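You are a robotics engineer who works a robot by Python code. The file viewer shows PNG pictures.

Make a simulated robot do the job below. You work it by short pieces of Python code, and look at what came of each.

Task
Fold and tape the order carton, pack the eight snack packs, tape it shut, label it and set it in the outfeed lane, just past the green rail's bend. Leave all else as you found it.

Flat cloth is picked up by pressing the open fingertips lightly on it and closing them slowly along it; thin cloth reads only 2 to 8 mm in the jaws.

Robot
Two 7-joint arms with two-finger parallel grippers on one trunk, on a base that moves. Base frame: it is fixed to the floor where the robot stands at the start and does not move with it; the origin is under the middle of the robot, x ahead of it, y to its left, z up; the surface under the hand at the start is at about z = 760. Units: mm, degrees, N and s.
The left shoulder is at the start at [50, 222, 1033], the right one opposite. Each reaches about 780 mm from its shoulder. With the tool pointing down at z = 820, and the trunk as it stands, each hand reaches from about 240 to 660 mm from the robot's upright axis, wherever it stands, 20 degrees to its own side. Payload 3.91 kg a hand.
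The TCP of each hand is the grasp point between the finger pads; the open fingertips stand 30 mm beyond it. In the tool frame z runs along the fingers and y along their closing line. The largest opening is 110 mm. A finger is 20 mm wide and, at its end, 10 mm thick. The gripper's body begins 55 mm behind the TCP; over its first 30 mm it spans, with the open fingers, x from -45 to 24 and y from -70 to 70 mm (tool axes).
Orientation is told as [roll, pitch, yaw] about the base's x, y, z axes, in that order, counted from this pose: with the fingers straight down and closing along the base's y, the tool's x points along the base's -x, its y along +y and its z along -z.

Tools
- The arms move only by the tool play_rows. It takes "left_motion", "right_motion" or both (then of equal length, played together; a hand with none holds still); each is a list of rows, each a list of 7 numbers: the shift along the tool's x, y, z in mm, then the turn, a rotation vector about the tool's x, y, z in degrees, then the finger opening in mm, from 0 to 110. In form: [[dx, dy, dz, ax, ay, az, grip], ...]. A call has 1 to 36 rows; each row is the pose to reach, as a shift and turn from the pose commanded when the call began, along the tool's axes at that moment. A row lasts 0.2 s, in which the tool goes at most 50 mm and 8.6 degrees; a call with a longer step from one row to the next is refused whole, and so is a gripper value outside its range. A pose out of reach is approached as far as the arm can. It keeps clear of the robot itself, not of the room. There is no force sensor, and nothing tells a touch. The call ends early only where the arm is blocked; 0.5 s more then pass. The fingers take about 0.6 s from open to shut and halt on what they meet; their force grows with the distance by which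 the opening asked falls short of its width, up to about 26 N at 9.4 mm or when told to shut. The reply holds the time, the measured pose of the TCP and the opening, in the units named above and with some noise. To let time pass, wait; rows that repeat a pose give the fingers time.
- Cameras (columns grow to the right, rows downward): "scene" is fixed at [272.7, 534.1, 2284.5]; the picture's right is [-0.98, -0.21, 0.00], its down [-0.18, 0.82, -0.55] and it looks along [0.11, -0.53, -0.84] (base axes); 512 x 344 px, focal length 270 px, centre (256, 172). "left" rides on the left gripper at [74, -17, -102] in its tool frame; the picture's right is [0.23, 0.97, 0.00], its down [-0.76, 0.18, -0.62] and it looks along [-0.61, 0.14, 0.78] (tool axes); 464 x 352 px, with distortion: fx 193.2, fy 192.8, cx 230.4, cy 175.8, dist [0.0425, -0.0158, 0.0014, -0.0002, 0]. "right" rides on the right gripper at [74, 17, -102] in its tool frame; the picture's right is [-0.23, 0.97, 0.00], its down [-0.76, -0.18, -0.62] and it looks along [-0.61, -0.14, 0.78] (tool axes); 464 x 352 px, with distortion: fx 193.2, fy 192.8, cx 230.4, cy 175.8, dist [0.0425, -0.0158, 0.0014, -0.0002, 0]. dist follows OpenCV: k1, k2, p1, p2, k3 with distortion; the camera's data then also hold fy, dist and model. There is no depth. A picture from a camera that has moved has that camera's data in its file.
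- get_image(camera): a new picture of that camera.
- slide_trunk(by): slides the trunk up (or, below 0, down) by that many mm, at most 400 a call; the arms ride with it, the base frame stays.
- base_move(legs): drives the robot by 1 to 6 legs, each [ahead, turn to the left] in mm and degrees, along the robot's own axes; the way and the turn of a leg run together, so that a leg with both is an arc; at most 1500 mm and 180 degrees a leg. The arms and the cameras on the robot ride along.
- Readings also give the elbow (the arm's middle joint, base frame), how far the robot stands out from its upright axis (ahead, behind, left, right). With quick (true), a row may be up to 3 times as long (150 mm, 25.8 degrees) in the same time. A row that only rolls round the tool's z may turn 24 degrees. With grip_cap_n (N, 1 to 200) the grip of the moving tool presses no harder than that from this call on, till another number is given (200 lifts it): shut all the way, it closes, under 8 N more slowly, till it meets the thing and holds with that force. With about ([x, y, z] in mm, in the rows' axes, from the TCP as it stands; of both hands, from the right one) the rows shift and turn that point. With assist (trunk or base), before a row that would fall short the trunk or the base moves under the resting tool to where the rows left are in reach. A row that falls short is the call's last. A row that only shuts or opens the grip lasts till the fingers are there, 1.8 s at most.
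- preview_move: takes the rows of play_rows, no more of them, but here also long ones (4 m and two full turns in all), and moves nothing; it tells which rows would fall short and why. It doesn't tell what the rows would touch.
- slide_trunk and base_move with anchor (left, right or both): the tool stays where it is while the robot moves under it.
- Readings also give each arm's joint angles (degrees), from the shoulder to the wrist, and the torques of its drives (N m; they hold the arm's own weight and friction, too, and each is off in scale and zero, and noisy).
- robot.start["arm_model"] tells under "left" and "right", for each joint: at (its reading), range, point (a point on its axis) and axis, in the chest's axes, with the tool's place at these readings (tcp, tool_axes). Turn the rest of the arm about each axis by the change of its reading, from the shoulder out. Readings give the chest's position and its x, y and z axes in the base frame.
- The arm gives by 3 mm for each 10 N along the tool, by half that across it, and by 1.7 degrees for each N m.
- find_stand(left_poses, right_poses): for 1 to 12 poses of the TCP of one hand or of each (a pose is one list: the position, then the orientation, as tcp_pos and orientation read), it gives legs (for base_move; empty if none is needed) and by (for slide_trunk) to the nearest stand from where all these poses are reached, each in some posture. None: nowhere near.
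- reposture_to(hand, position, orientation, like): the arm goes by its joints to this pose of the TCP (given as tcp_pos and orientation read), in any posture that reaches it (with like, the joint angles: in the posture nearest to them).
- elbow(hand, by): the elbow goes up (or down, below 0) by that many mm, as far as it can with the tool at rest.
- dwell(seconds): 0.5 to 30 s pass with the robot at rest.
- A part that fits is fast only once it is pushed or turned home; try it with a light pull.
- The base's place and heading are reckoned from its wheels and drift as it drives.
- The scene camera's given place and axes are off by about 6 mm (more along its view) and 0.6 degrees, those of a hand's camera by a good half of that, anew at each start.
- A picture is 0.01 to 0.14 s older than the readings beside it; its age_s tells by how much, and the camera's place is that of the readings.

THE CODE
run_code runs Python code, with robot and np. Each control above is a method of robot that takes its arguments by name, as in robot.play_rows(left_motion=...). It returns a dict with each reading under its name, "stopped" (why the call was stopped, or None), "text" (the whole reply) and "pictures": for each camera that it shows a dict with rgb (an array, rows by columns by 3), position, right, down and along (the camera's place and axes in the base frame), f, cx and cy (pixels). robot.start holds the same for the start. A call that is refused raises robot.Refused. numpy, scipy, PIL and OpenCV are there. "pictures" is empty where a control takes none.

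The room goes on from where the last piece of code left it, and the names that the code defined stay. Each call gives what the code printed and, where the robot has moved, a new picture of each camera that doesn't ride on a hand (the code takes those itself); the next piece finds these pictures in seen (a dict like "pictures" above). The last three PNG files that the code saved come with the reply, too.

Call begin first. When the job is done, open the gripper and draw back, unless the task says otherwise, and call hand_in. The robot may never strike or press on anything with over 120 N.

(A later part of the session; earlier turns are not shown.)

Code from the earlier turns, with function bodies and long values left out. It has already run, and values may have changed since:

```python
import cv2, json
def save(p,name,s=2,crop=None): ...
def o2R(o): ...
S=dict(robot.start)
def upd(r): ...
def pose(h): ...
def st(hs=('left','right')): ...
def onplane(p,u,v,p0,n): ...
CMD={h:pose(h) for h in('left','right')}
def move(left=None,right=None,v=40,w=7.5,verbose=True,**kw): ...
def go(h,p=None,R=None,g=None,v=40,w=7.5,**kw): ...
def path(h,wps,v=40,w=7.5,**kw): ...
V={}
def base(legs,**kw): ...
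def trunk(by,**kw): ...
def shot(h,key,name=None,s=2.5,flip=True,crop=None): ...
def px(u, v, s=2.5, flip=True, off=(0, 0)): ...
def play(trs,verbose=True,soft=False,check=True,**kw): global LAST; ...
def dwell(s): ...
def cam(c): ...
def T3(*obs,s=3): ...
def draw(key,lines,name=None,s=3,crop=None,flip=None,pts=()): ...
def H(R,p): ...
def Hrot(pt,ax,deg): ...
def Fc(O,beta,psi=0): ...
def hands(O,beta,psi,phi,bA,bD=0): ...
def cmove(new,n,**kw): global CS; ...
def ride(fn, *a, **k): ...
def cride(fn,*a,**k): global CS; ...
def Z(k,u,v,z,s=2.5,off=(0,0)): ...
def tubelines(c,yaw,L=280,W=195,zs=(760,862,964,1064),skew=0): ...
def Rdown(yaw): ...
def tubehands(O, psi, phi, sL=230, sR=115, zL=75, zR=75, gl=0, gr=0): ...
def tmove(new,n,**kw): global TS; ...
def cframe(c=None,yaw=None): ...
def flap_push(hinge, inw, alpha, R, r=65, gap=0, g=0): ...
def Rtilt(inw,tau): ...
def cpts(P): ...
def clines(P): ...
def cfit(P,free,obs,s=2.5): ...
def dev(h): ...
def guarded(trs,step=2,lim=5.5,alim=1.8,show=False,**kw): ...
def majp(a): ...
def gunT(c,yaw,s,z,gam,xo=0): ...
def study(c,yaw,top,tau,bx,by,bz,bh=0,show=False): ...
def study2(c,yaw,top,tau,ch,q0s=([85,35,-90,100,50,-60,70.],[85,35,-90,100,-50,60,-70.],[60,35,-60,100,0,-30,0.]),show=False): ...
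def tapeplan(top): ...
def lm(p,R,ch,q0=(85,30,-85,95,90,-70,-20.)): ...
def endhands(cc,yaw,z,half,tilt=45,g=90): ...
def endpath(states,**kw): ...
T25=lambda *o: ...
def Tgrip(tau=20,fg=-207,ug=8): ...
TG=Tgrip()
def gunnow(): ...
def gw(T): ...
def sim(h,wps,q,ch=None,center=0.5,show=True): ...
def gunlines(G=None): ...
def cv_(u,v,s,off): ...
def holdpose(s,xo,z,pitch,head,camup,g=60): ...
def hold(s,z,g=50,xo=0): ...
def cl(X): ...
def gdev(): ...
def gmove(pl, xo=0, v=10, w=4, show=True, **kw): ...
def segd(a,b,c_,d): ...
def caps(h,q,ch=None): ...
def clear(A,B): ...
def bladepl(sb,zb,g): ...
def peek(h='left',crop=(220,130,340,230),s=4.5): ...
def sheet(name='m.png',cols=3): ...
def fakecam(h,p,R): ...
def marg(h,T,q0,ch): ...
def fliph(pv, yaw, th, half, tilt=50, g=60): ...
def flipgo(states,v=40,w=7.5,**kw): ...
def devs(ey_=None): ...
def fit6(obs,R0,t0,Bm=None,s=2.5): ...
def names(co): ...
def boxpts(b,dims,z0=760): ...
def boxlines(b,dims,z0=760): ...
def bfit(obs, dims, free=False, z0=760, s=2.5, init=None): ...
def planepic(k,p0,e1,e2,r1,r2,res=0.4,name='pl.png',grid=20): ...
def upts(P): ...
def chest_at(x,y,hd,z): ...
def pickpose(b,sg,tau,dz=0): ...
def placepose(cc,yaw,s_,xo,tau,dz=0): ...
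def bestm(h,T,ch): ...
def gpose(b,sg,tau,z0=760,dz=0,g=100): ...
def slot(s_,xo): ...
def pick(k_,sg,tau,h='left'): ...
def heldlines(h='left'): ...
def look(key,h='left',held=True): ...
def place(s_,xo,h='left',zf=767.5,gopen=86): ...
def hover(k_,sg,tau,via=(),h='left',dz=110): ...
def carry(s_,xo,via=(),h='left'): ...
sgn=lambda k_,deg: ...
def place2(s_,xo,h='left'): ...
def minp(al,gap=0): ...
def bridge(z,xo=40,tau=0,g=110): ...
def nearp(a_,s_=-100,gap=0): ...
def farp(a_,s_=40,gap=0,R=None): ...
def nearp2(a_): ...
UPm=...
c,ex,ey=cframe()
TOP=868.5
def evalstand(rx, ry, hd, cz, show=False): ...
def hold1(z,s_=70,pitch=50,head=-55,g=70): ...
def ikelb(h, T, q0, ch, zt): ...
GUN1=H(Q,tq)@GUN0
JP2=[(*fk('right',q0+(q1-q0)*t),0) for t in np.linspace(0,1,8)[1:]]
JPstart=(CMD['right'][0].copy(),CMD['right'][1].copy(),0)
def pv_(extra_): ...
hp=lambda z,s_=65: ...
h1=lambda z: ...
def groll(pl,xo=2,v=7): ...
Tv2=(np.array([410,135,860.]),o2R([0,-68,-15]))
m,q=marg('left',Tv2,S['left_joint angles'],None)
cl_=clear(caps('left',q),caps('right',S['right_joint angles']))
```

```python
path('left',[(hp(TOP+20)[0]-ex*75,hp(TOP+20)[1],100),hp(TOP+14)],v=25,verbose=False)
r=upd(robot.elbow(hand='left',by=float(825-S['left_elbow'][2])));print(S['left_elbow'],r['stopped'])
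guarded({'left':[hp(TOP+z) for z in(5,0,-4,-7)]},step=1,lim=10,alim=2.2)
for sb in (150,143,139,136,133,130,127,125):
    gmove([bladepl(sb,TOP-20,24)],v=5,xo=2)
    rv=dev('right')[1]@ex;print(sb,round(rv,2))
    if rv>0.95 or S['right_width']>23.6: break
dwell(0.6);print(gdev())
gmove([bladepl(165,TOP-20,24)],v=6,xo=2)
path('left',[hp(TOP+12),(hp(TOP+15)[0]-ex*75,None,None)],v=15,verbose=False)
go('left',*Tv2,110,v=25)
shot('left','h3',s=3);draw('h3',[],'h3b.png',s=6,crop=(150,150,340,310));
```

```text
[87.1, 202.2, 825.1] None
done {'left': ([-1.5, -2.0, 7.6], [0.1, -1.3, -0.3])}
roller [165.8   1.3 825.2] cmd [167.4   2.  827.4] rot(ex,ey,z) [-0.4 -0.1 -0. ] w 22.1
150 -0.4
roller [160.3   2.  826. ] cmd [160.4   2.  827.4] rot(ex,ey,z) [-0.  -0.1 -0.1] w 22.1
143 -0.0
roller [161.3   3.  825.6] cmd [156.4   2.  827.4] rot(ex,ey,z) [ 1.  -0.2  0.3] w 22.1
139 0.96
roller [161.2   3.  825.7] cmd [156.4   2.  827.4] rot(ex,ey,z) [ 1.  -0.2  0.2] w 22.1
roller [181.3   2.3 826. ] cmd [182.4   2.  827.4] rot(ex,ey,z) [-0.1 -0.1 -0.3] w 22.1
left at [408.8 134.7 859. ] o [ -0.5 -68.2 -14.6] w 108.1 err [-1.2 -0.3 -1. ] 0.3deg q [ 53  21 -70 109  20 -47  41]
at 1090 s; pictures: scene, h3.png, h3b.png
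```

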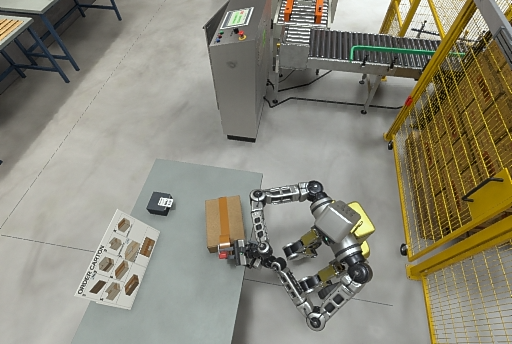

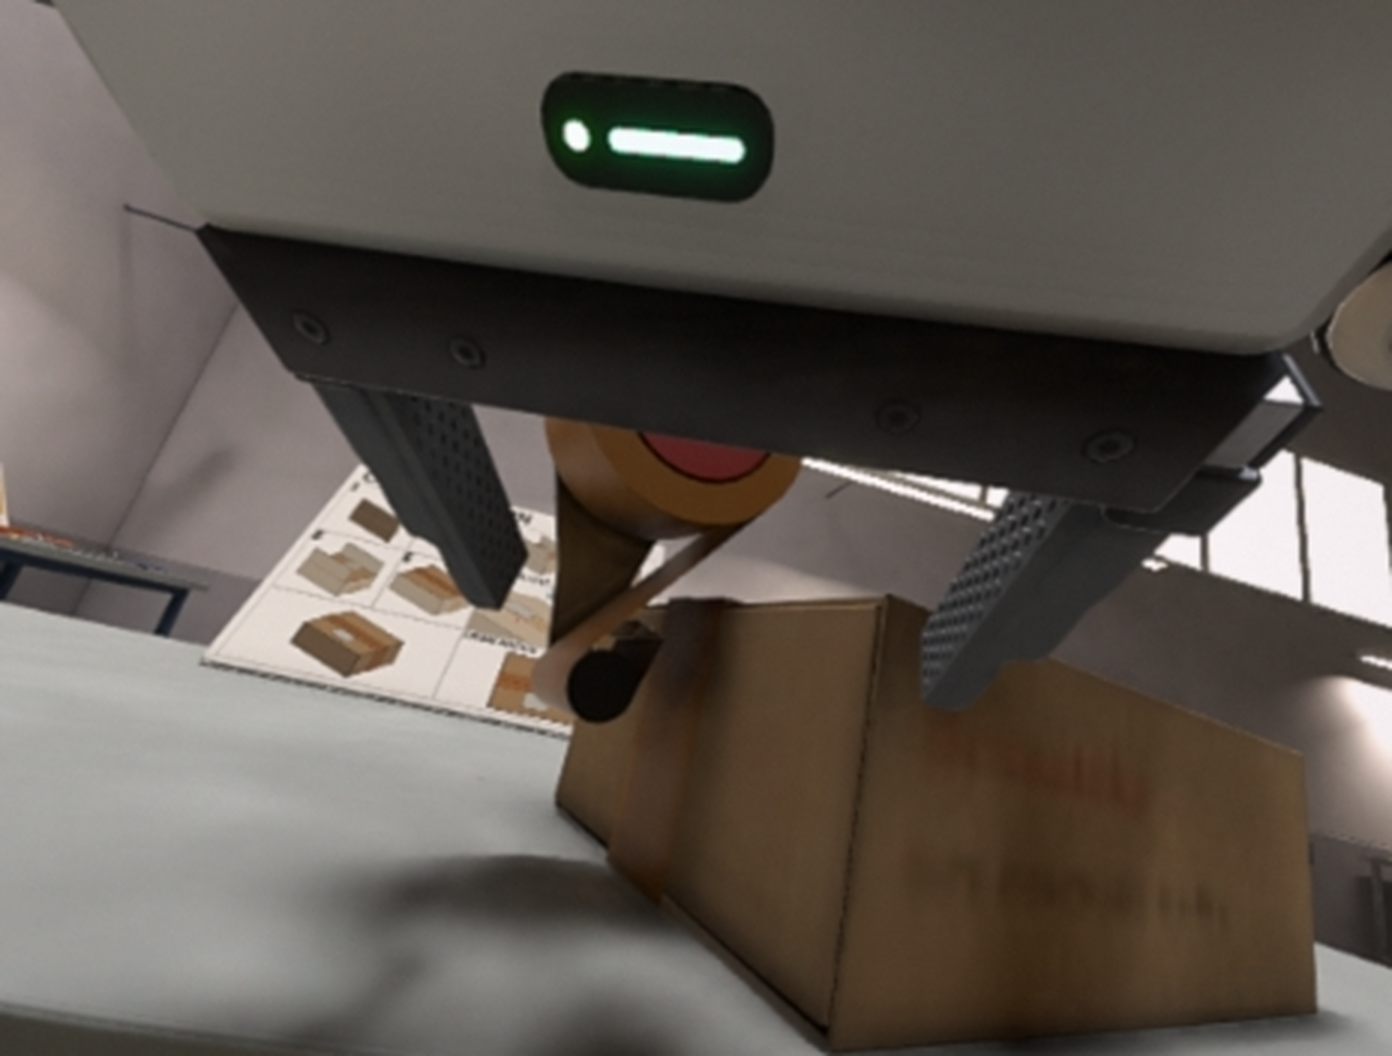

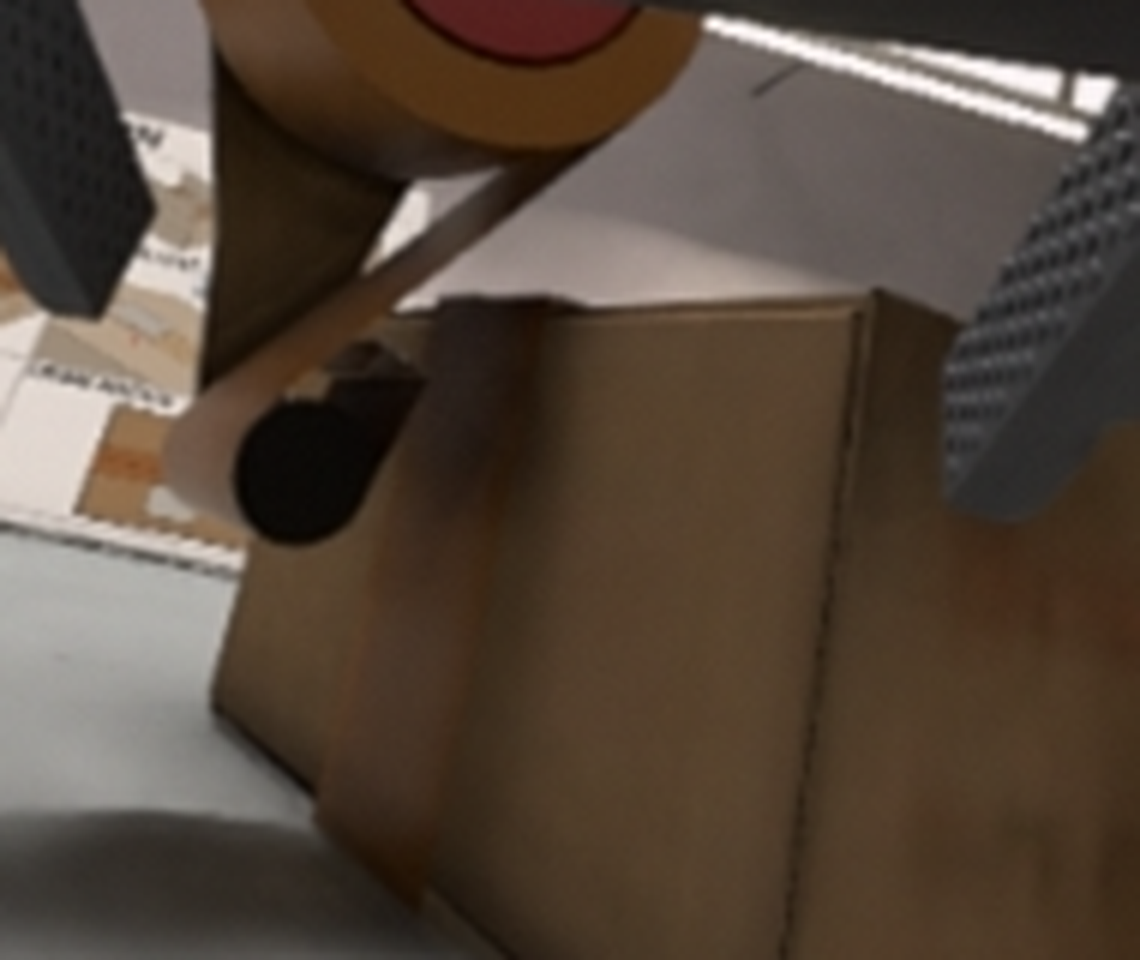

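```python
path('left',[((330,230,880),o2R([0,-55,-15]),110),((150,380,940),o2R([0,-30,-15]),110)],v=35,verbose=False)
gmove([(200,TOP+55,18),(100,TOP+90,8),(-200,TOP+85,-10)],v=30,w=6,xo=0)
path('right',JP2[::-1][1:]+[JPstart],v=30,w=6)
trunk(100)
x_,y_,h_=S['robot x, y, heading'];dv=np.array([92,6])-[x_,y_];a1=np.degrees(np.arctan2(dv[1],dv[0]))
base([[0,a1-h_],[np.linalg.norm(dv),0],[0,0.7-a1]]);st()
path('right',[((600,-330,980),o2R([0,-20,40]),0)],v=30)
shot('right','h2')
```

```text
roller [-198.5    1.9  952.2] cmd [-200.     0.   953.5] rot(ex,ey,z) [-0.3 -0.2 -0.1] w 22.1
right at [568.5 -94.8 988.7] o [ -0.3 -20.1  46.1] w 22.1 err [-0.6 -0.3 -1.2] 0.3deg q [  78   64  -49   96   82 -102   14]
trunk [-37.8, -50.0, 1132.4] None [-375.0, 107.0]
base [87.8, 8.5, 1.3] None [90.2, 5.5, 1132.1]
left [478.7, 268.3, 1039.6] [0.1, -30.1, -47.5] w 108.1 q [76.9, 79.2, -60.2, 124.6, 99.2, -75.2, -2.8]
right [580.8, -356.3, 1088.6] [-0.1, -20.0, 13.6] w 22.1 q [78.4, 63.8, -47.7, 94.9, 81.5, -102.7, 13.7]
right at [ 598.5 -329.8  980.3] o [ -0.2 -20.4  40.2] w 22.1 err [-1.5  0.2  0.3] 0.5deg q [ 64  63 -50  93  84 -87 -15]
at 1111 s; pictures: scene, h2.png
```

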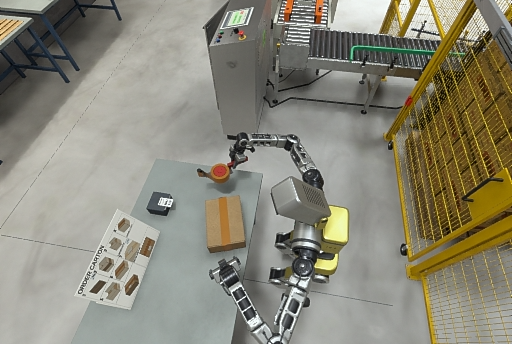

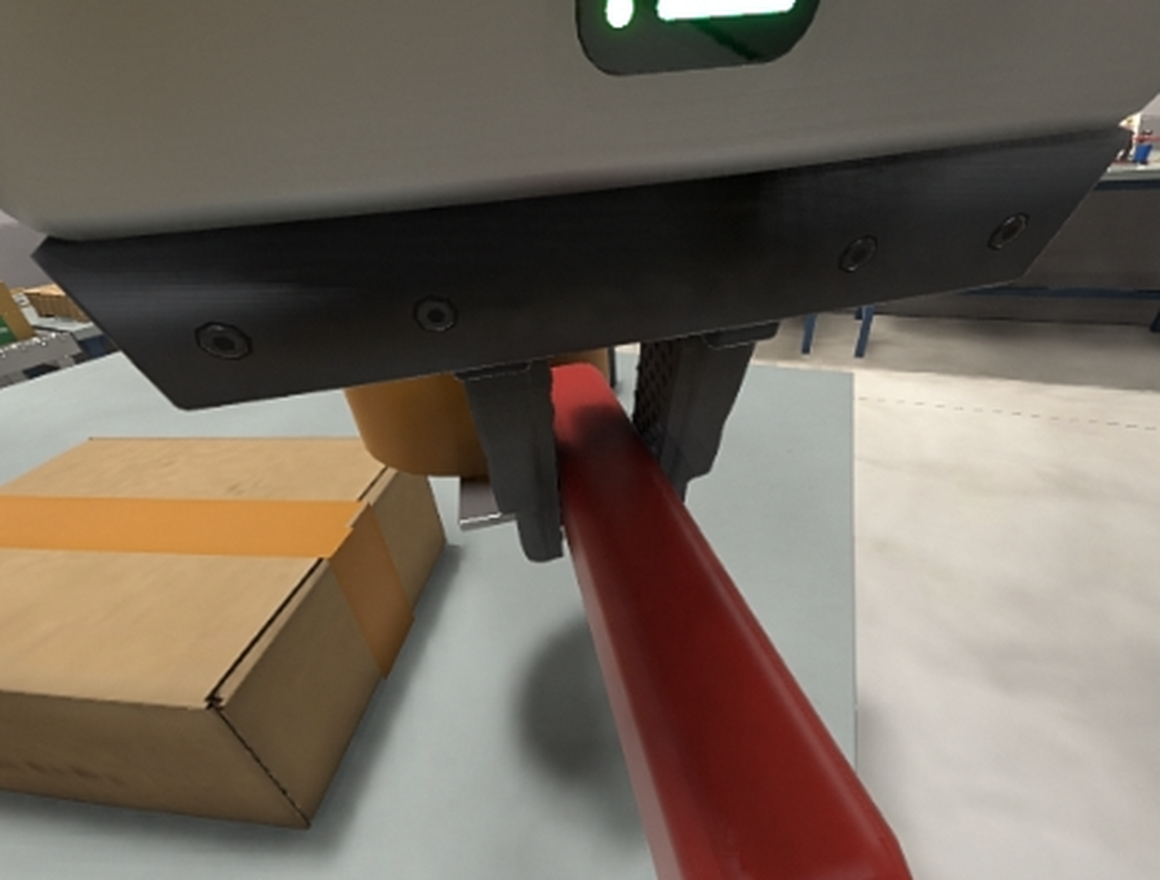

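```python
Tg=GUN1@TG;pG,RG=Tg[:3,3]+[0,-3,0],Tg[:3,:3]
path('right',[(pG+[-30,-20,150],RG,0),(pG+[0,0,25],RG,0)],v=30)
guarded({'right':[(pG+[0,0,z],RG,0) for z in(15,8,4,1,-1)]},step=1,show=True)
play({'right':[(*CMD['right'],g) for g in(25,35,55,55)]})
go('right',pG-RG[:,2]*100,RG,55,v=20)
go('right',[560,-330,1000],o2R([0,-25,45]),110)
shot('right','h2');V['sc']=cam('scene')
a0=robot.start['pictures']['scene']['rgb'];a1=V['sc']['rgb']
save(np.hstack([a0[150:320,60:270],a1[150:320,60:270]]),'cmp.png',3.4)
```

```text
right at [ 695.5 -300.2  821.5] o [  0.4 -19.6  12.6] w 22.1 err [-0.7  0.4  0.5] 0.6deg q [ 58  40 -58  65  63 -68   7]
0 {'right': ([0.2, 0.4, 0.1], [0.2, 0.1, -0.1])}
1 {'right': ([-0.3, -0.5, 1.3], [0.2, 0.1, -0.1])}
2 {'right': ([0.2, 0.2, 0.6], [0.2, 0.1, -0.1])}
3 {'right': ([0.4, -0.3, 0.7], [0.2, 0.1, -0.1])}
4 {'right': ([-0.4, 0.3, 1.0], [0.2, -0.3, -0.1])}
done {'right': ([-0.4, 0.3, 1.0], [0.2, -0.3, -0.1])}
right at [ 696.3 -300.3  795.5] o [  0.  -19.9  12.9] w 55.5 err [0.1 0.3 0.5] 0.1deg q [ 56  39 -58  62  62 -65   6]
right at [ 661.5 -307.1  890.6] o [  0.  -20.   12.8] w 55.5 err [-1.3  1.1  0.6] 0.1deg q [ 61  50 -57  81  66 -77  13]
right at [ 560.2 -330.8  999.7] o [ -0.3 -25.1  45.1] w 109.9 err [ 0.2 -0.8 -0.3] 0.3deg q [ 59  72 -45 102  92 -83 -18]
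at 1122 s; pictures: scene, h2.png, cmp.png
```

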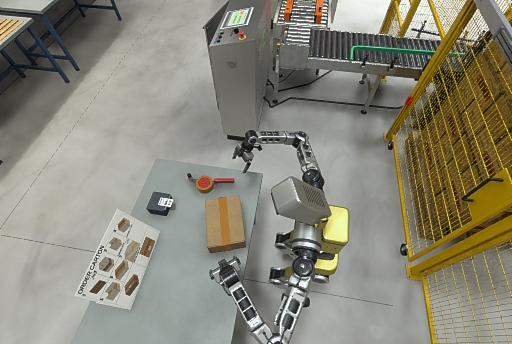

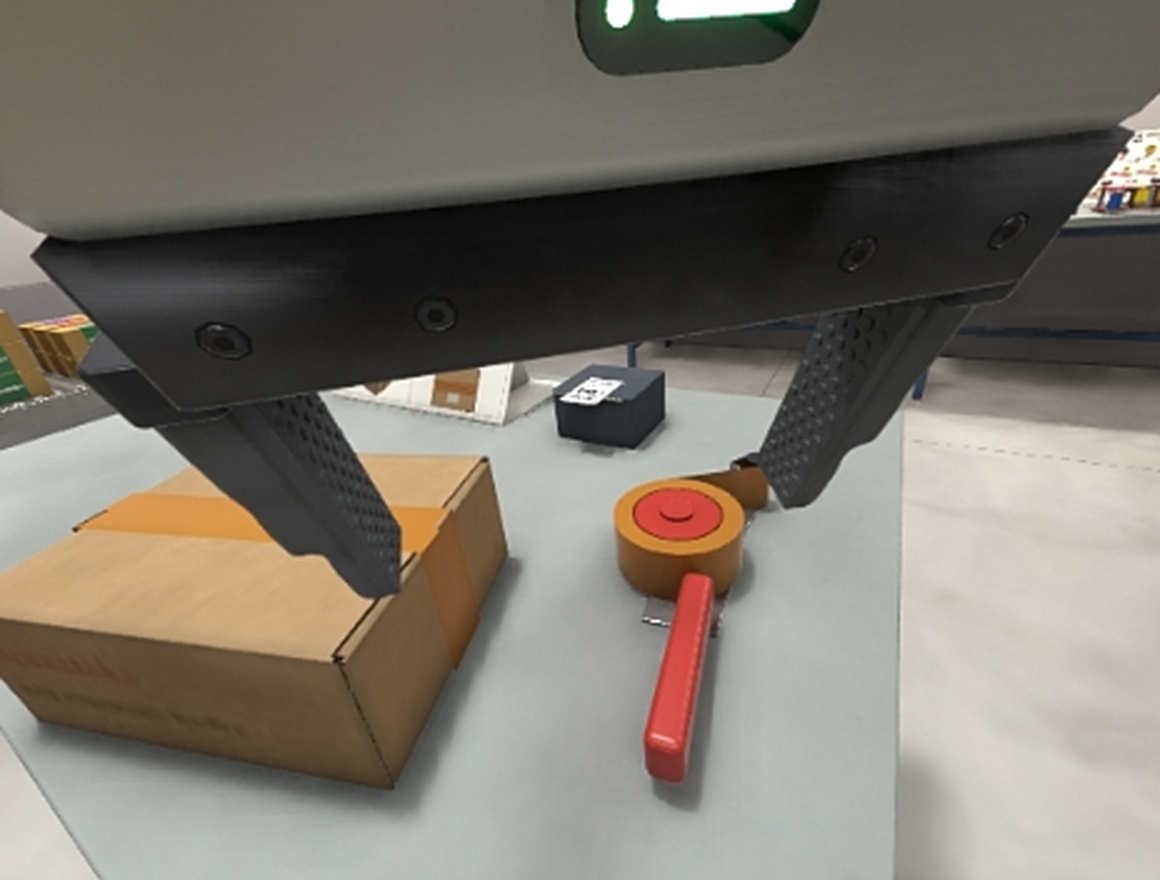

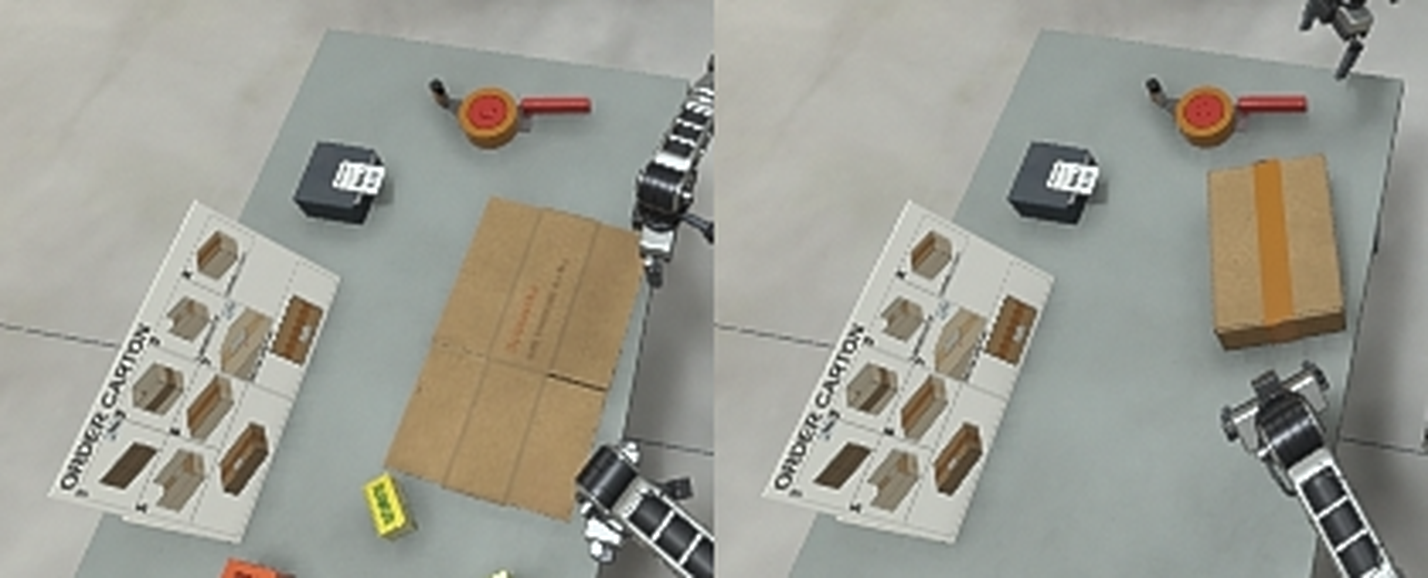

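```python
move(right=[((700,-220,980),o2R([0,-35,30]),110),((830,-170,910),o2R([0,-30,25]),110)],left=[((700,220,1000),o2R([0,-35,-15]),110),((830,190,930),o2R([0,-38,-5]),110)])
shot('right','l1',s=3);shot('left','sh',s=3)
go('right',(835,-60,900),o2R([0,-35,-10]),110)
shot('right','l2',s=3)
```

```text
PREVIEW (rows from 0 of 10): right hand would fall short: row 10 (row 10: the arm is stretched; short by 16.0 mm and 1.0 degrees; no clear posture reaches the last pose from here; it does with the base 100.0 mm ahead and 0.0 to the left; it does with the tool turned by [-8.0, -27.0, -11.0] degrees about the base axes; with assist the robot looks for a place from which the rows are in reach)
Traceback (most recent call last):
  File "code198", line 1, in <module>
    move(right=[((700,-220,980),o2R([0,-35,30]),110),((830,-170,910),o2R([0,-30,25]),110)],left=[((700,220,1000),o2R([0,-35,-15]),110),((830,190,930),o2R([0,-38,-5]),110)])
    ~~~~^^^^^^^^^^^^^^^^^^^^^^^^^^^^^^^^^^^^^^^^^^^^^^^^^^^^^^^^^^^^^^^^^^^^^^^^^^^^^^^^^^^^^^^^^^^^^^^^^^^^^^^^^^^^^^^^^^^^^^^^^^^^^^^^^^^^^^^^^^^^^^^^^^^^^^^^^^^^^^^^^^^^
  File "code3", line 50, in move
    return play(mk(left,right,v,w),verbose,**kw)
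  File "code16", line 18, in play
    print('PREVIEW (rows from %d of %d):'%(i,n),t);raise Halt()
                                                   ^^^^^^^^^^^^
Halt
at 1122 s; pictures: scene
```

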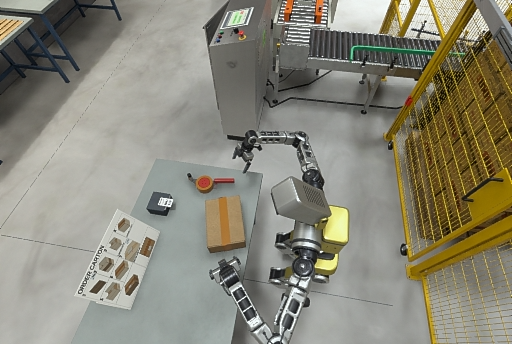

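```python
base([[80,0]]);trunk(-50)
move(right=[((740,-220,980),o2R([0,-35,30]),110),((830,-170,915),o2R([0,-30,25]),110)],left=[((700,220,1000),o2R([0,-35,-15]),110),((830,190,930),o2R([0,-38,-5]),110)])
shot('right','l1',s=3);shot('left','sh',s=3)
go('right',(835,-60,915),o2R([0,-35,-10]),110)
shot('right','l2',s=3)
```

```text
base [171.6, 6.6, 0.9] None [169.7, 6.1, 1132.0]
trunk [170.0, 7.5, 1082.6] None [-324.0, 158.0]
left at [828.5 192.  929.9] o [  0.1 -38.   -4.9] w 108.1 err [-1.5  2.  -0.1] 0.2deg q [ 79  29 -71  72  55 -68  36]
right at [ 826.4 -170.4  917.3] o [  0.4 -30.2  24.8] w 109.9 err [-3.6 -0.4  2.3] 0.4deg q [ 73  28 -56  65  62 -75   5]
right at [832.7 -60.2 918.2] o [  0.4 -35.1 -10.4] w 109.9 err [-2.3 -0.2  3.2] 0.4deg q [ 75   8 -63  59  36 -82  55]
at 1128 s; pictures: scene, l1.png, sh.png, l2.png
```

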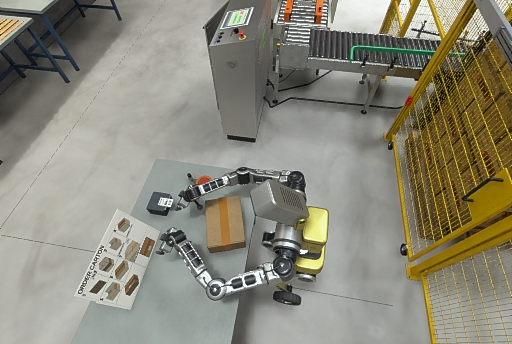

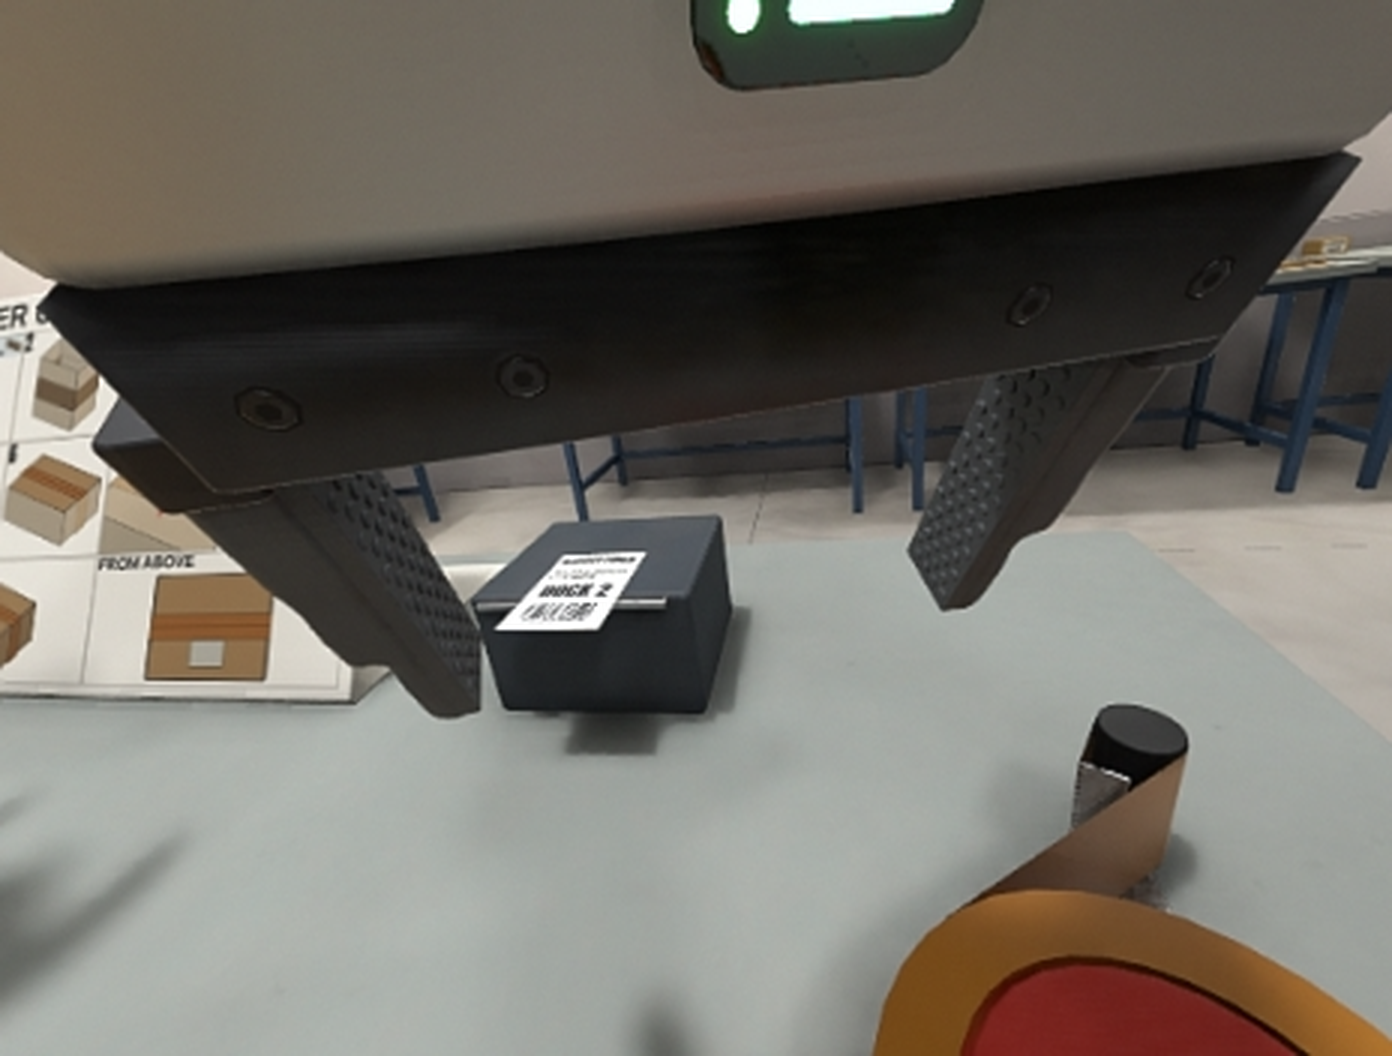

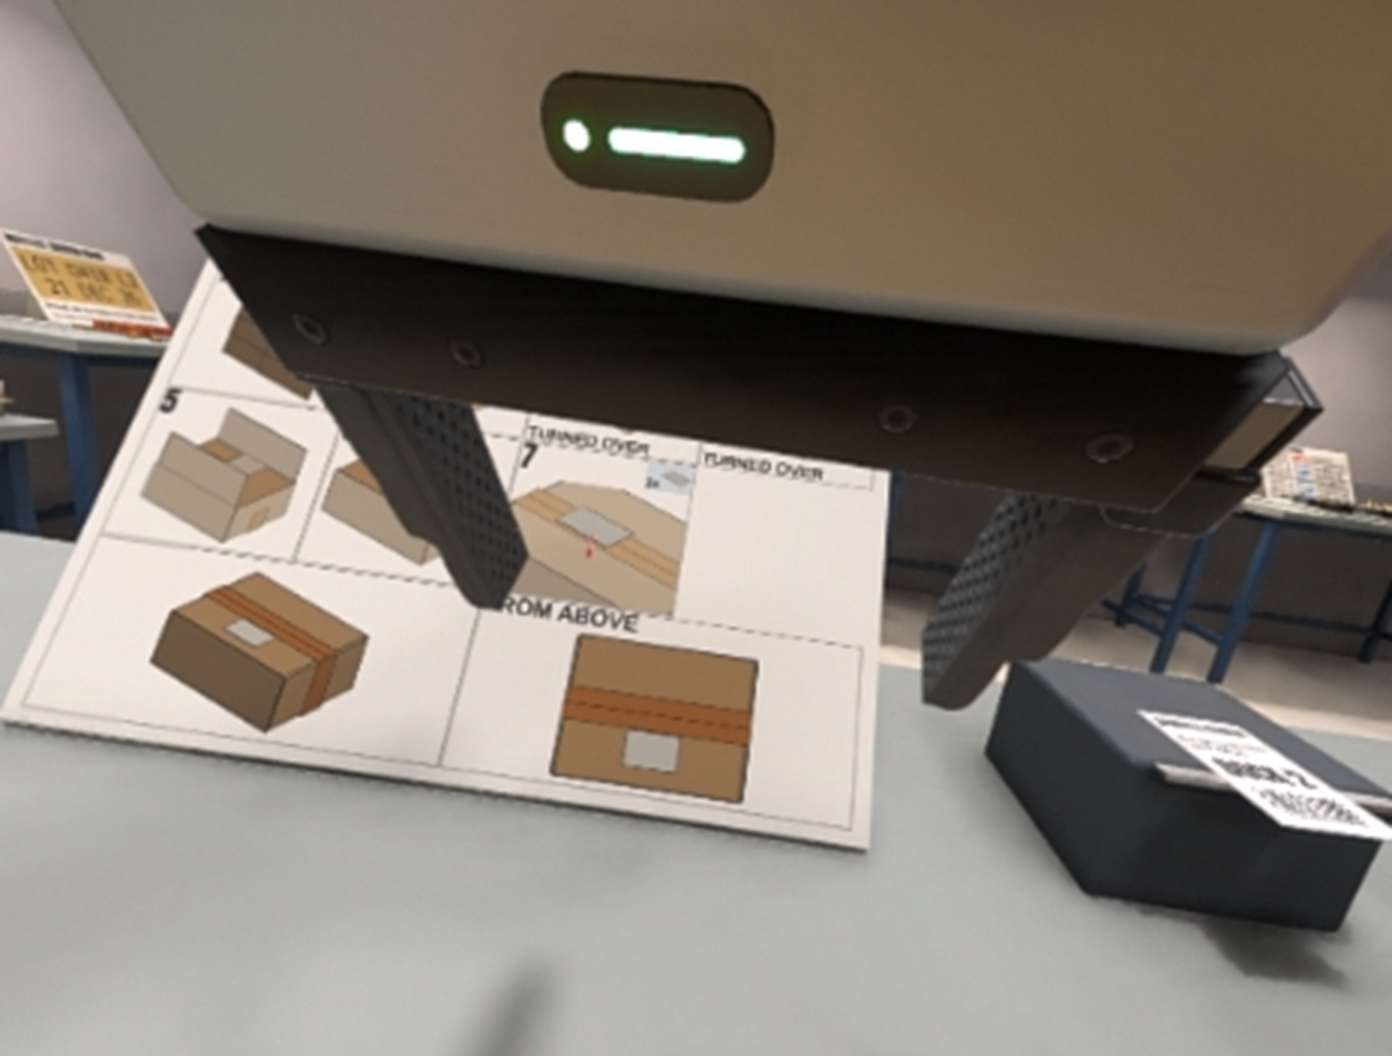

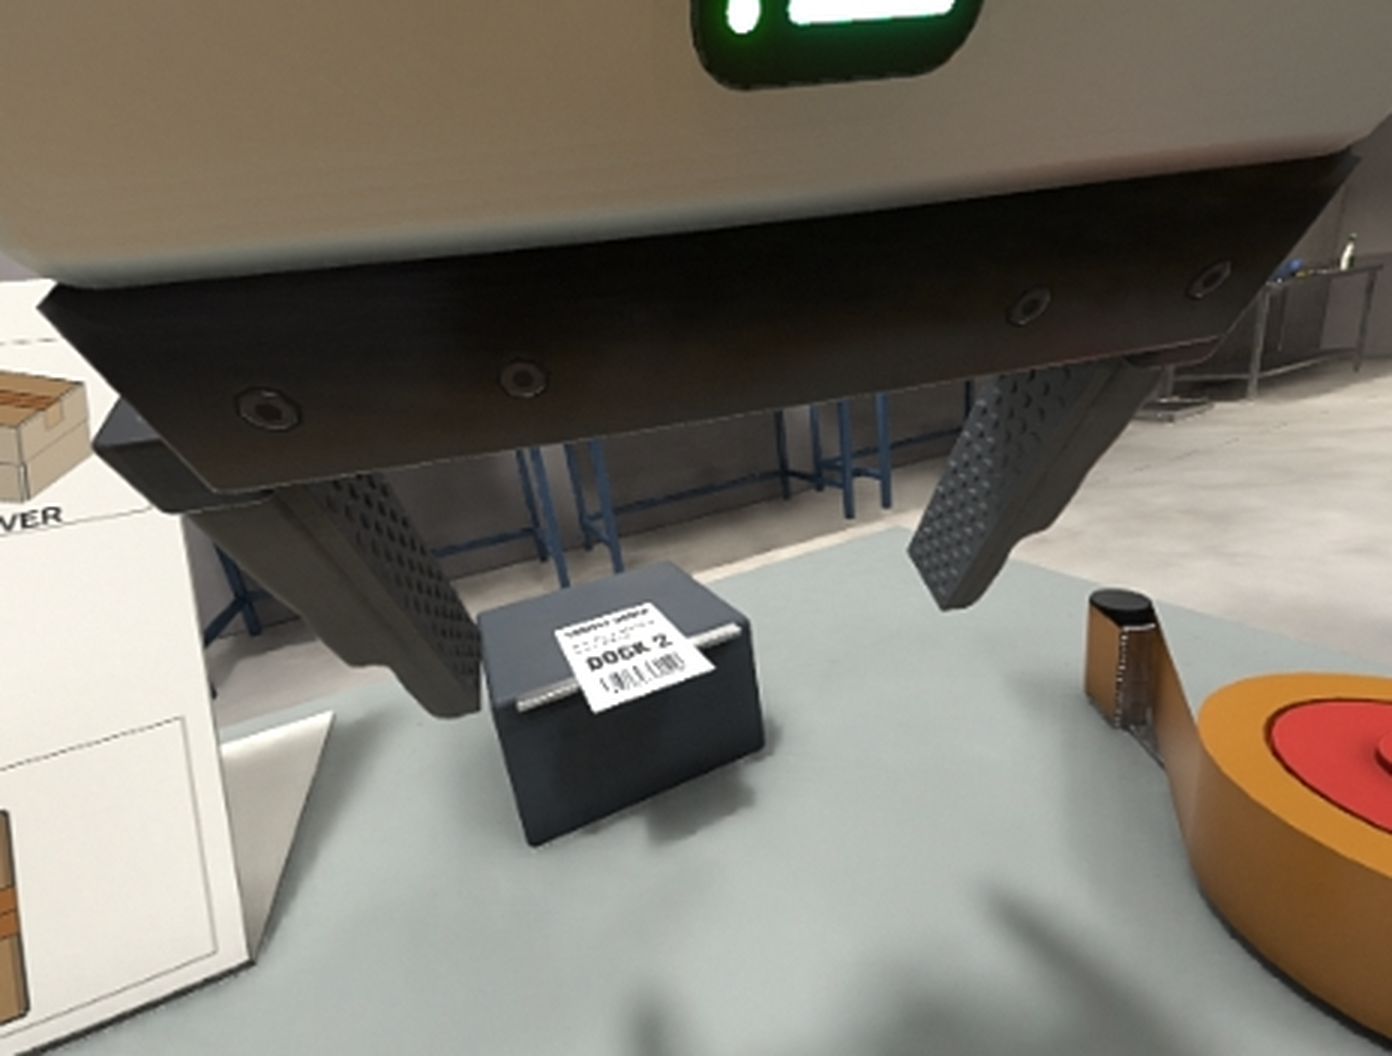

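```python
LNL=T3(('l1',495,630),('l2',594,713),('sh',1287,828));LNR=T3(('l1',602,629),('l2',716,668))
LFL=T3(('l1',563,554),('l2',554,630),('sh',1139,712));LFR=T3(('l1',645,552),('l2',652,602),('sh',1243,727))
print('bar');BL=T3(('l1',477,606),('l2',518,706),('sh',1162,771));BR=T3(('l1',664,604),('l2',738,629))
print('foot');T3(('l1',505,710),('l2',532,846));T3(('l1',705,711),('l2',763,748))
print(np.linalg.norm(LNL-LNR),np.linalg.norm(LFL-LFR),np.linalg.norm(LNL-LFL),np.linalg.norm(LNR-LFR))
Hm=cv2.getPerspectiveTransform(np.float32([(581,634),(758,659),(743,801),(551,774)]),np.float32([(141.5,101),(-141.5,101),(-141.5,-101),(141.5,-101)]))
print(cv2.perspectiveTransform(np.float32([[(626,729),(679,736),(675,772),(623,764)]]),Hm).round())
draw('sh',[],'sh.png',s=10,crop=(160,140,270,280));
```

```text
[918.4 -34.2 835.1] [0.9, 1.3, 0.8]
[925.9 -84.6 832.5] [0.7, 0.7]
[998.6 -29.6 836. ] [0.5, 1.1, 0.7]
[1000.1  -80.3  836.3] [0.6, 0.8, 0.5]
bar
[944.6  -7.5 833.3] [1.3, 0.3, 1.2]
[ 951.2 -106.3  832. ] [1.3, 1.3]
foot
[954.1   1.8 758.9] [1.2, 1.2]
[ 962.2 -115.2  758.1] [0.3, 0.3]
50.99421226188164 50.69078737518319 80.29409377782805 74.36955629161585
[[[ 45. -27.]
  [-35. -26.]
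  [-37. -76.]
  [ 40. -75.]]]
at 1128 s; pictures: sh.png
```

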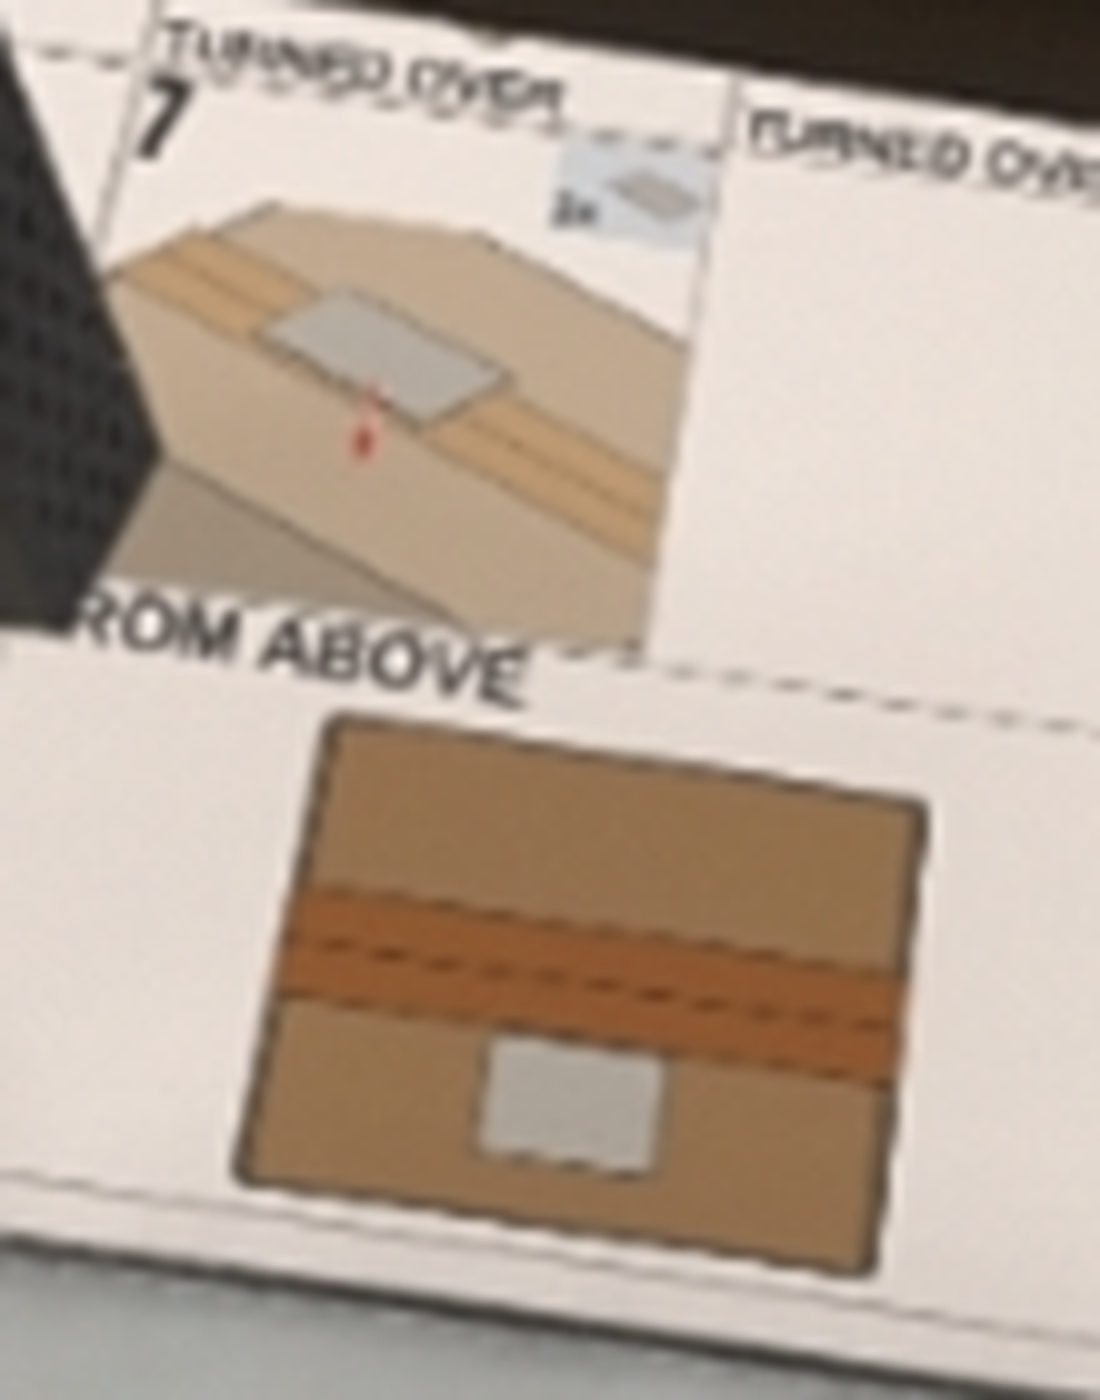

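```python
k=V['h1'];pt,Rt=pose('left');kk=cam('left')
for (u,v,nm,p0_,n_) in [(243,311,'rail',[0,0,-55],[0,0,1]),(968,423,'rail',[0,0,-55],[0,0,1]),(165,188,'top of rail',[24,0,0],[1,0,0]),(1075,298,'top of rail',[24,0,0],[1,0,0])]:
    X=onplane(kk,*px(u,v),pt+Rt@np.array(p0_,float),Rt@np.array(n_,float));print(nm,((X-pt)@Rt).round(1))
a=endhands((577,-14),20,965,200,28,100)
move(left=[((680,220,1000),o2R([0,-30,-35]),100),a[0]],right=[((730,-170,1000),o2R([0,-30,45]),100),a[1]])
UPm.update(af=90,an=90,al=90,ar=90)
look('a1','left',False);look('a2','right',False)
```

```text
rail [ 23.4  53.9 -55. ]
rail [ 22.2 -56.  -55. ]
top of rail [ 24.   52.6 -74.8]
top of rail [ 24.  -53.7 -75.3]
left at [499.4 197.  985.3] o [  0.1 -28.1 -69.7] w 100.0 err [-1.5  2.  -0.6] 0.4deg q [ 78  72 -59 134 105 -79  -9]
right at [ 650.  -223.3  987.7] o [ -0.1 -28.3 110.2] w 100.8 err [-3.1 -0.3  1.8] 0.3deg q [  77   48  -54   81  106 -107  -71]
at 1132 s; pictures: scene, a1.png, a2.png
```

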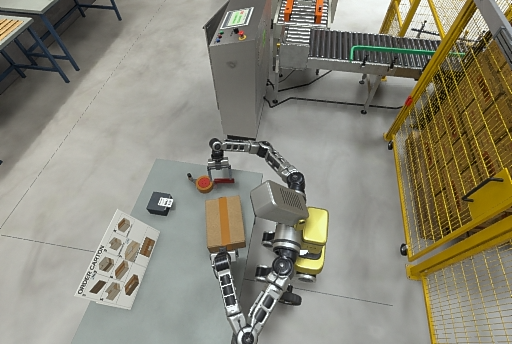

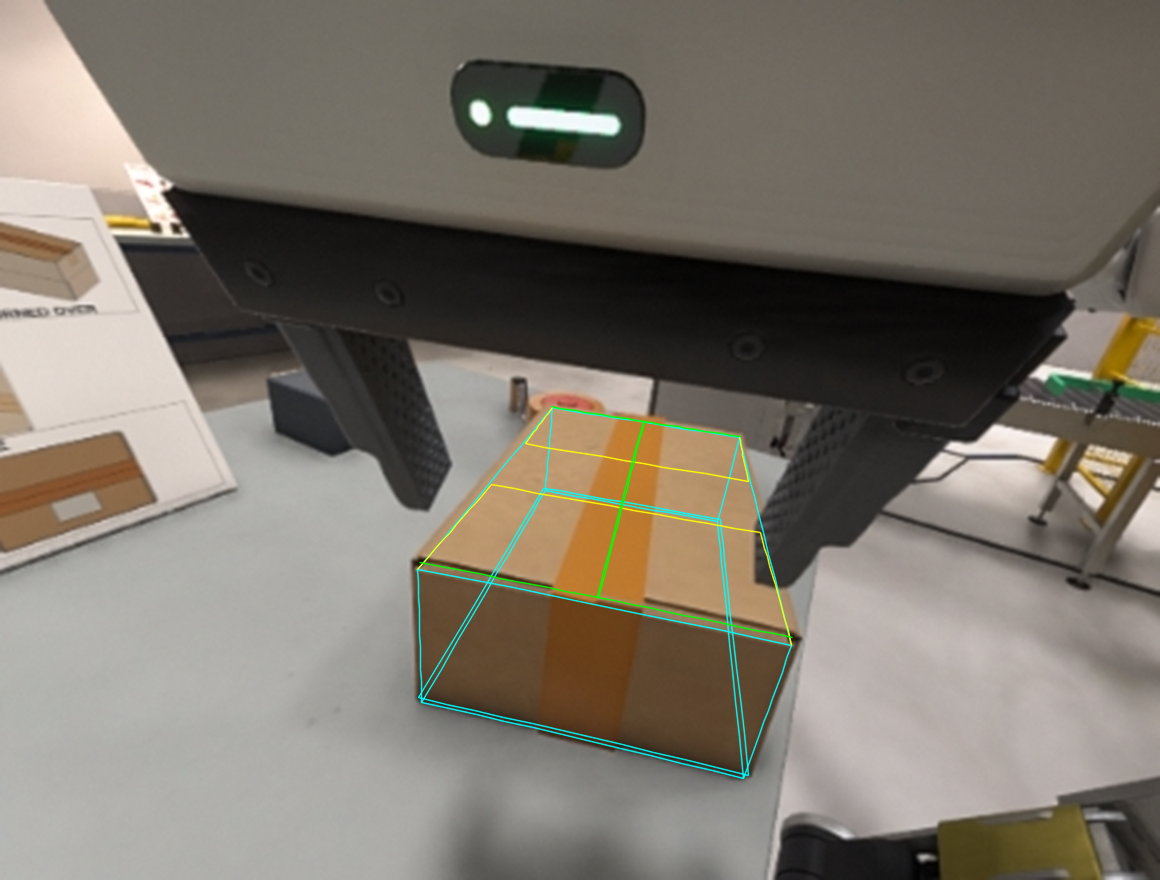

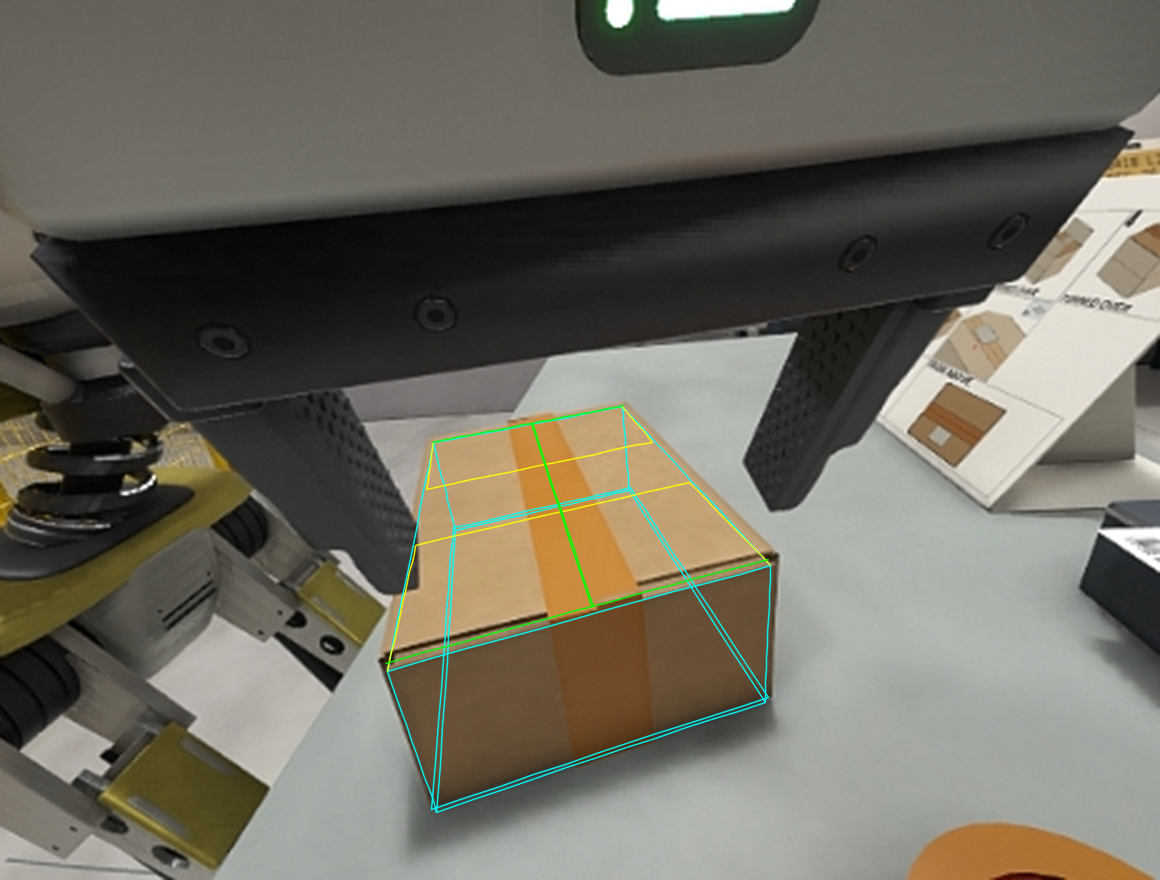

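```python
CC=np.array([578.,-14.]);CY=20.4;c,ex,ey=cframe()
endpath([(CC,CY,900,185,42,90),(CC,CY,828,160,45,90)],verbose=False)
for hf in (147,143,139.5):
    endpath([(CC,CY,828,hf,45,90)],v=8,verbose=False);print(hf,devs())
endpath([(CC,CY,848,139.5,45,90)],v=8,verbose=False)
C1=np.array([575.,150]);Y1=0
endpath([(CC+(C1-CC)*t,CY+(Y1-CY)*t,848,139.5,45,90) for t in np.linspace(0,1,11)[1:]],v=18,w=3,verbose=False)
CC=C1;CY=Y1;c,ex,ey=cframe();print(devs())
endpath([(CC,CY,832,139.5,45,90),(CC,CY,827,139.5,45,90)],v=5,verbose=False);print(devs())
endpath([(CC,CY,828,147,45,90)],v=3,verbose=False)
endpath([(CC,CY,850,165,45,90),(CC,CY,910,180,38,100),(CC,CY,965,195,28,100)])
UPm.update(cx=575,cy=150,yaw=0)
look('a1','left',False);look('a2','right',False)
```

```text
147 {'left': (1.5, [0.2, 1.7, -0.6], [-0.0, 0.1, -0.2]), 'right': (0.4, [-3.2, -0.8, 2.0], [-0.0, -0.2, 0.3])}
143 {'left': (2.8, [-0.0, 3.0, -1.0], [0.1, 0.0, 0.4]), 'right': (-1.9, [-2.0, -2.7, 1.1], [-0.1, -0.3, 0.3])}
139.5 {'left': (5.7, [0.2, 6.2, -0.7], [0.4, 0.1, 0.9]), 'right': (-4.5, [-2.3, -5.7, 1.5], [-0.3, -0.3, 0.7])}
{'left': (4.5, [-0.1, 4.5, -1.6], [0.8, 0.1, 0.1]), 'right': (-4.5, [-2.1, -4.5, 0.9], [-0.5, -0.3, 0.0])}
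{'left': (4.1, [-0.2, 4.1, 2.4], [0.3, -0.2, 0.3]), 'right': (-4.9, [-2.0, -4.9, 4.2], [0.1, -0.1, 0.1])}
left at [574.2 369.  986.1] o [  0.  -27.8 -89.9] w 99.8 err [-0.8  1.6  0.2] 0.2deg q [ 70  74 -53  94 112 -99 -68]
right at [571.5 -68.6 989.6] o [ -0.1 -28.3  89.9] w 100.3 err [-3.5 -1.2  3.7] 0.3deg q [ 73  41 -56 112  97 -90 -19]
at 1144 s; pictures: scene, a1.png, a2.png
```

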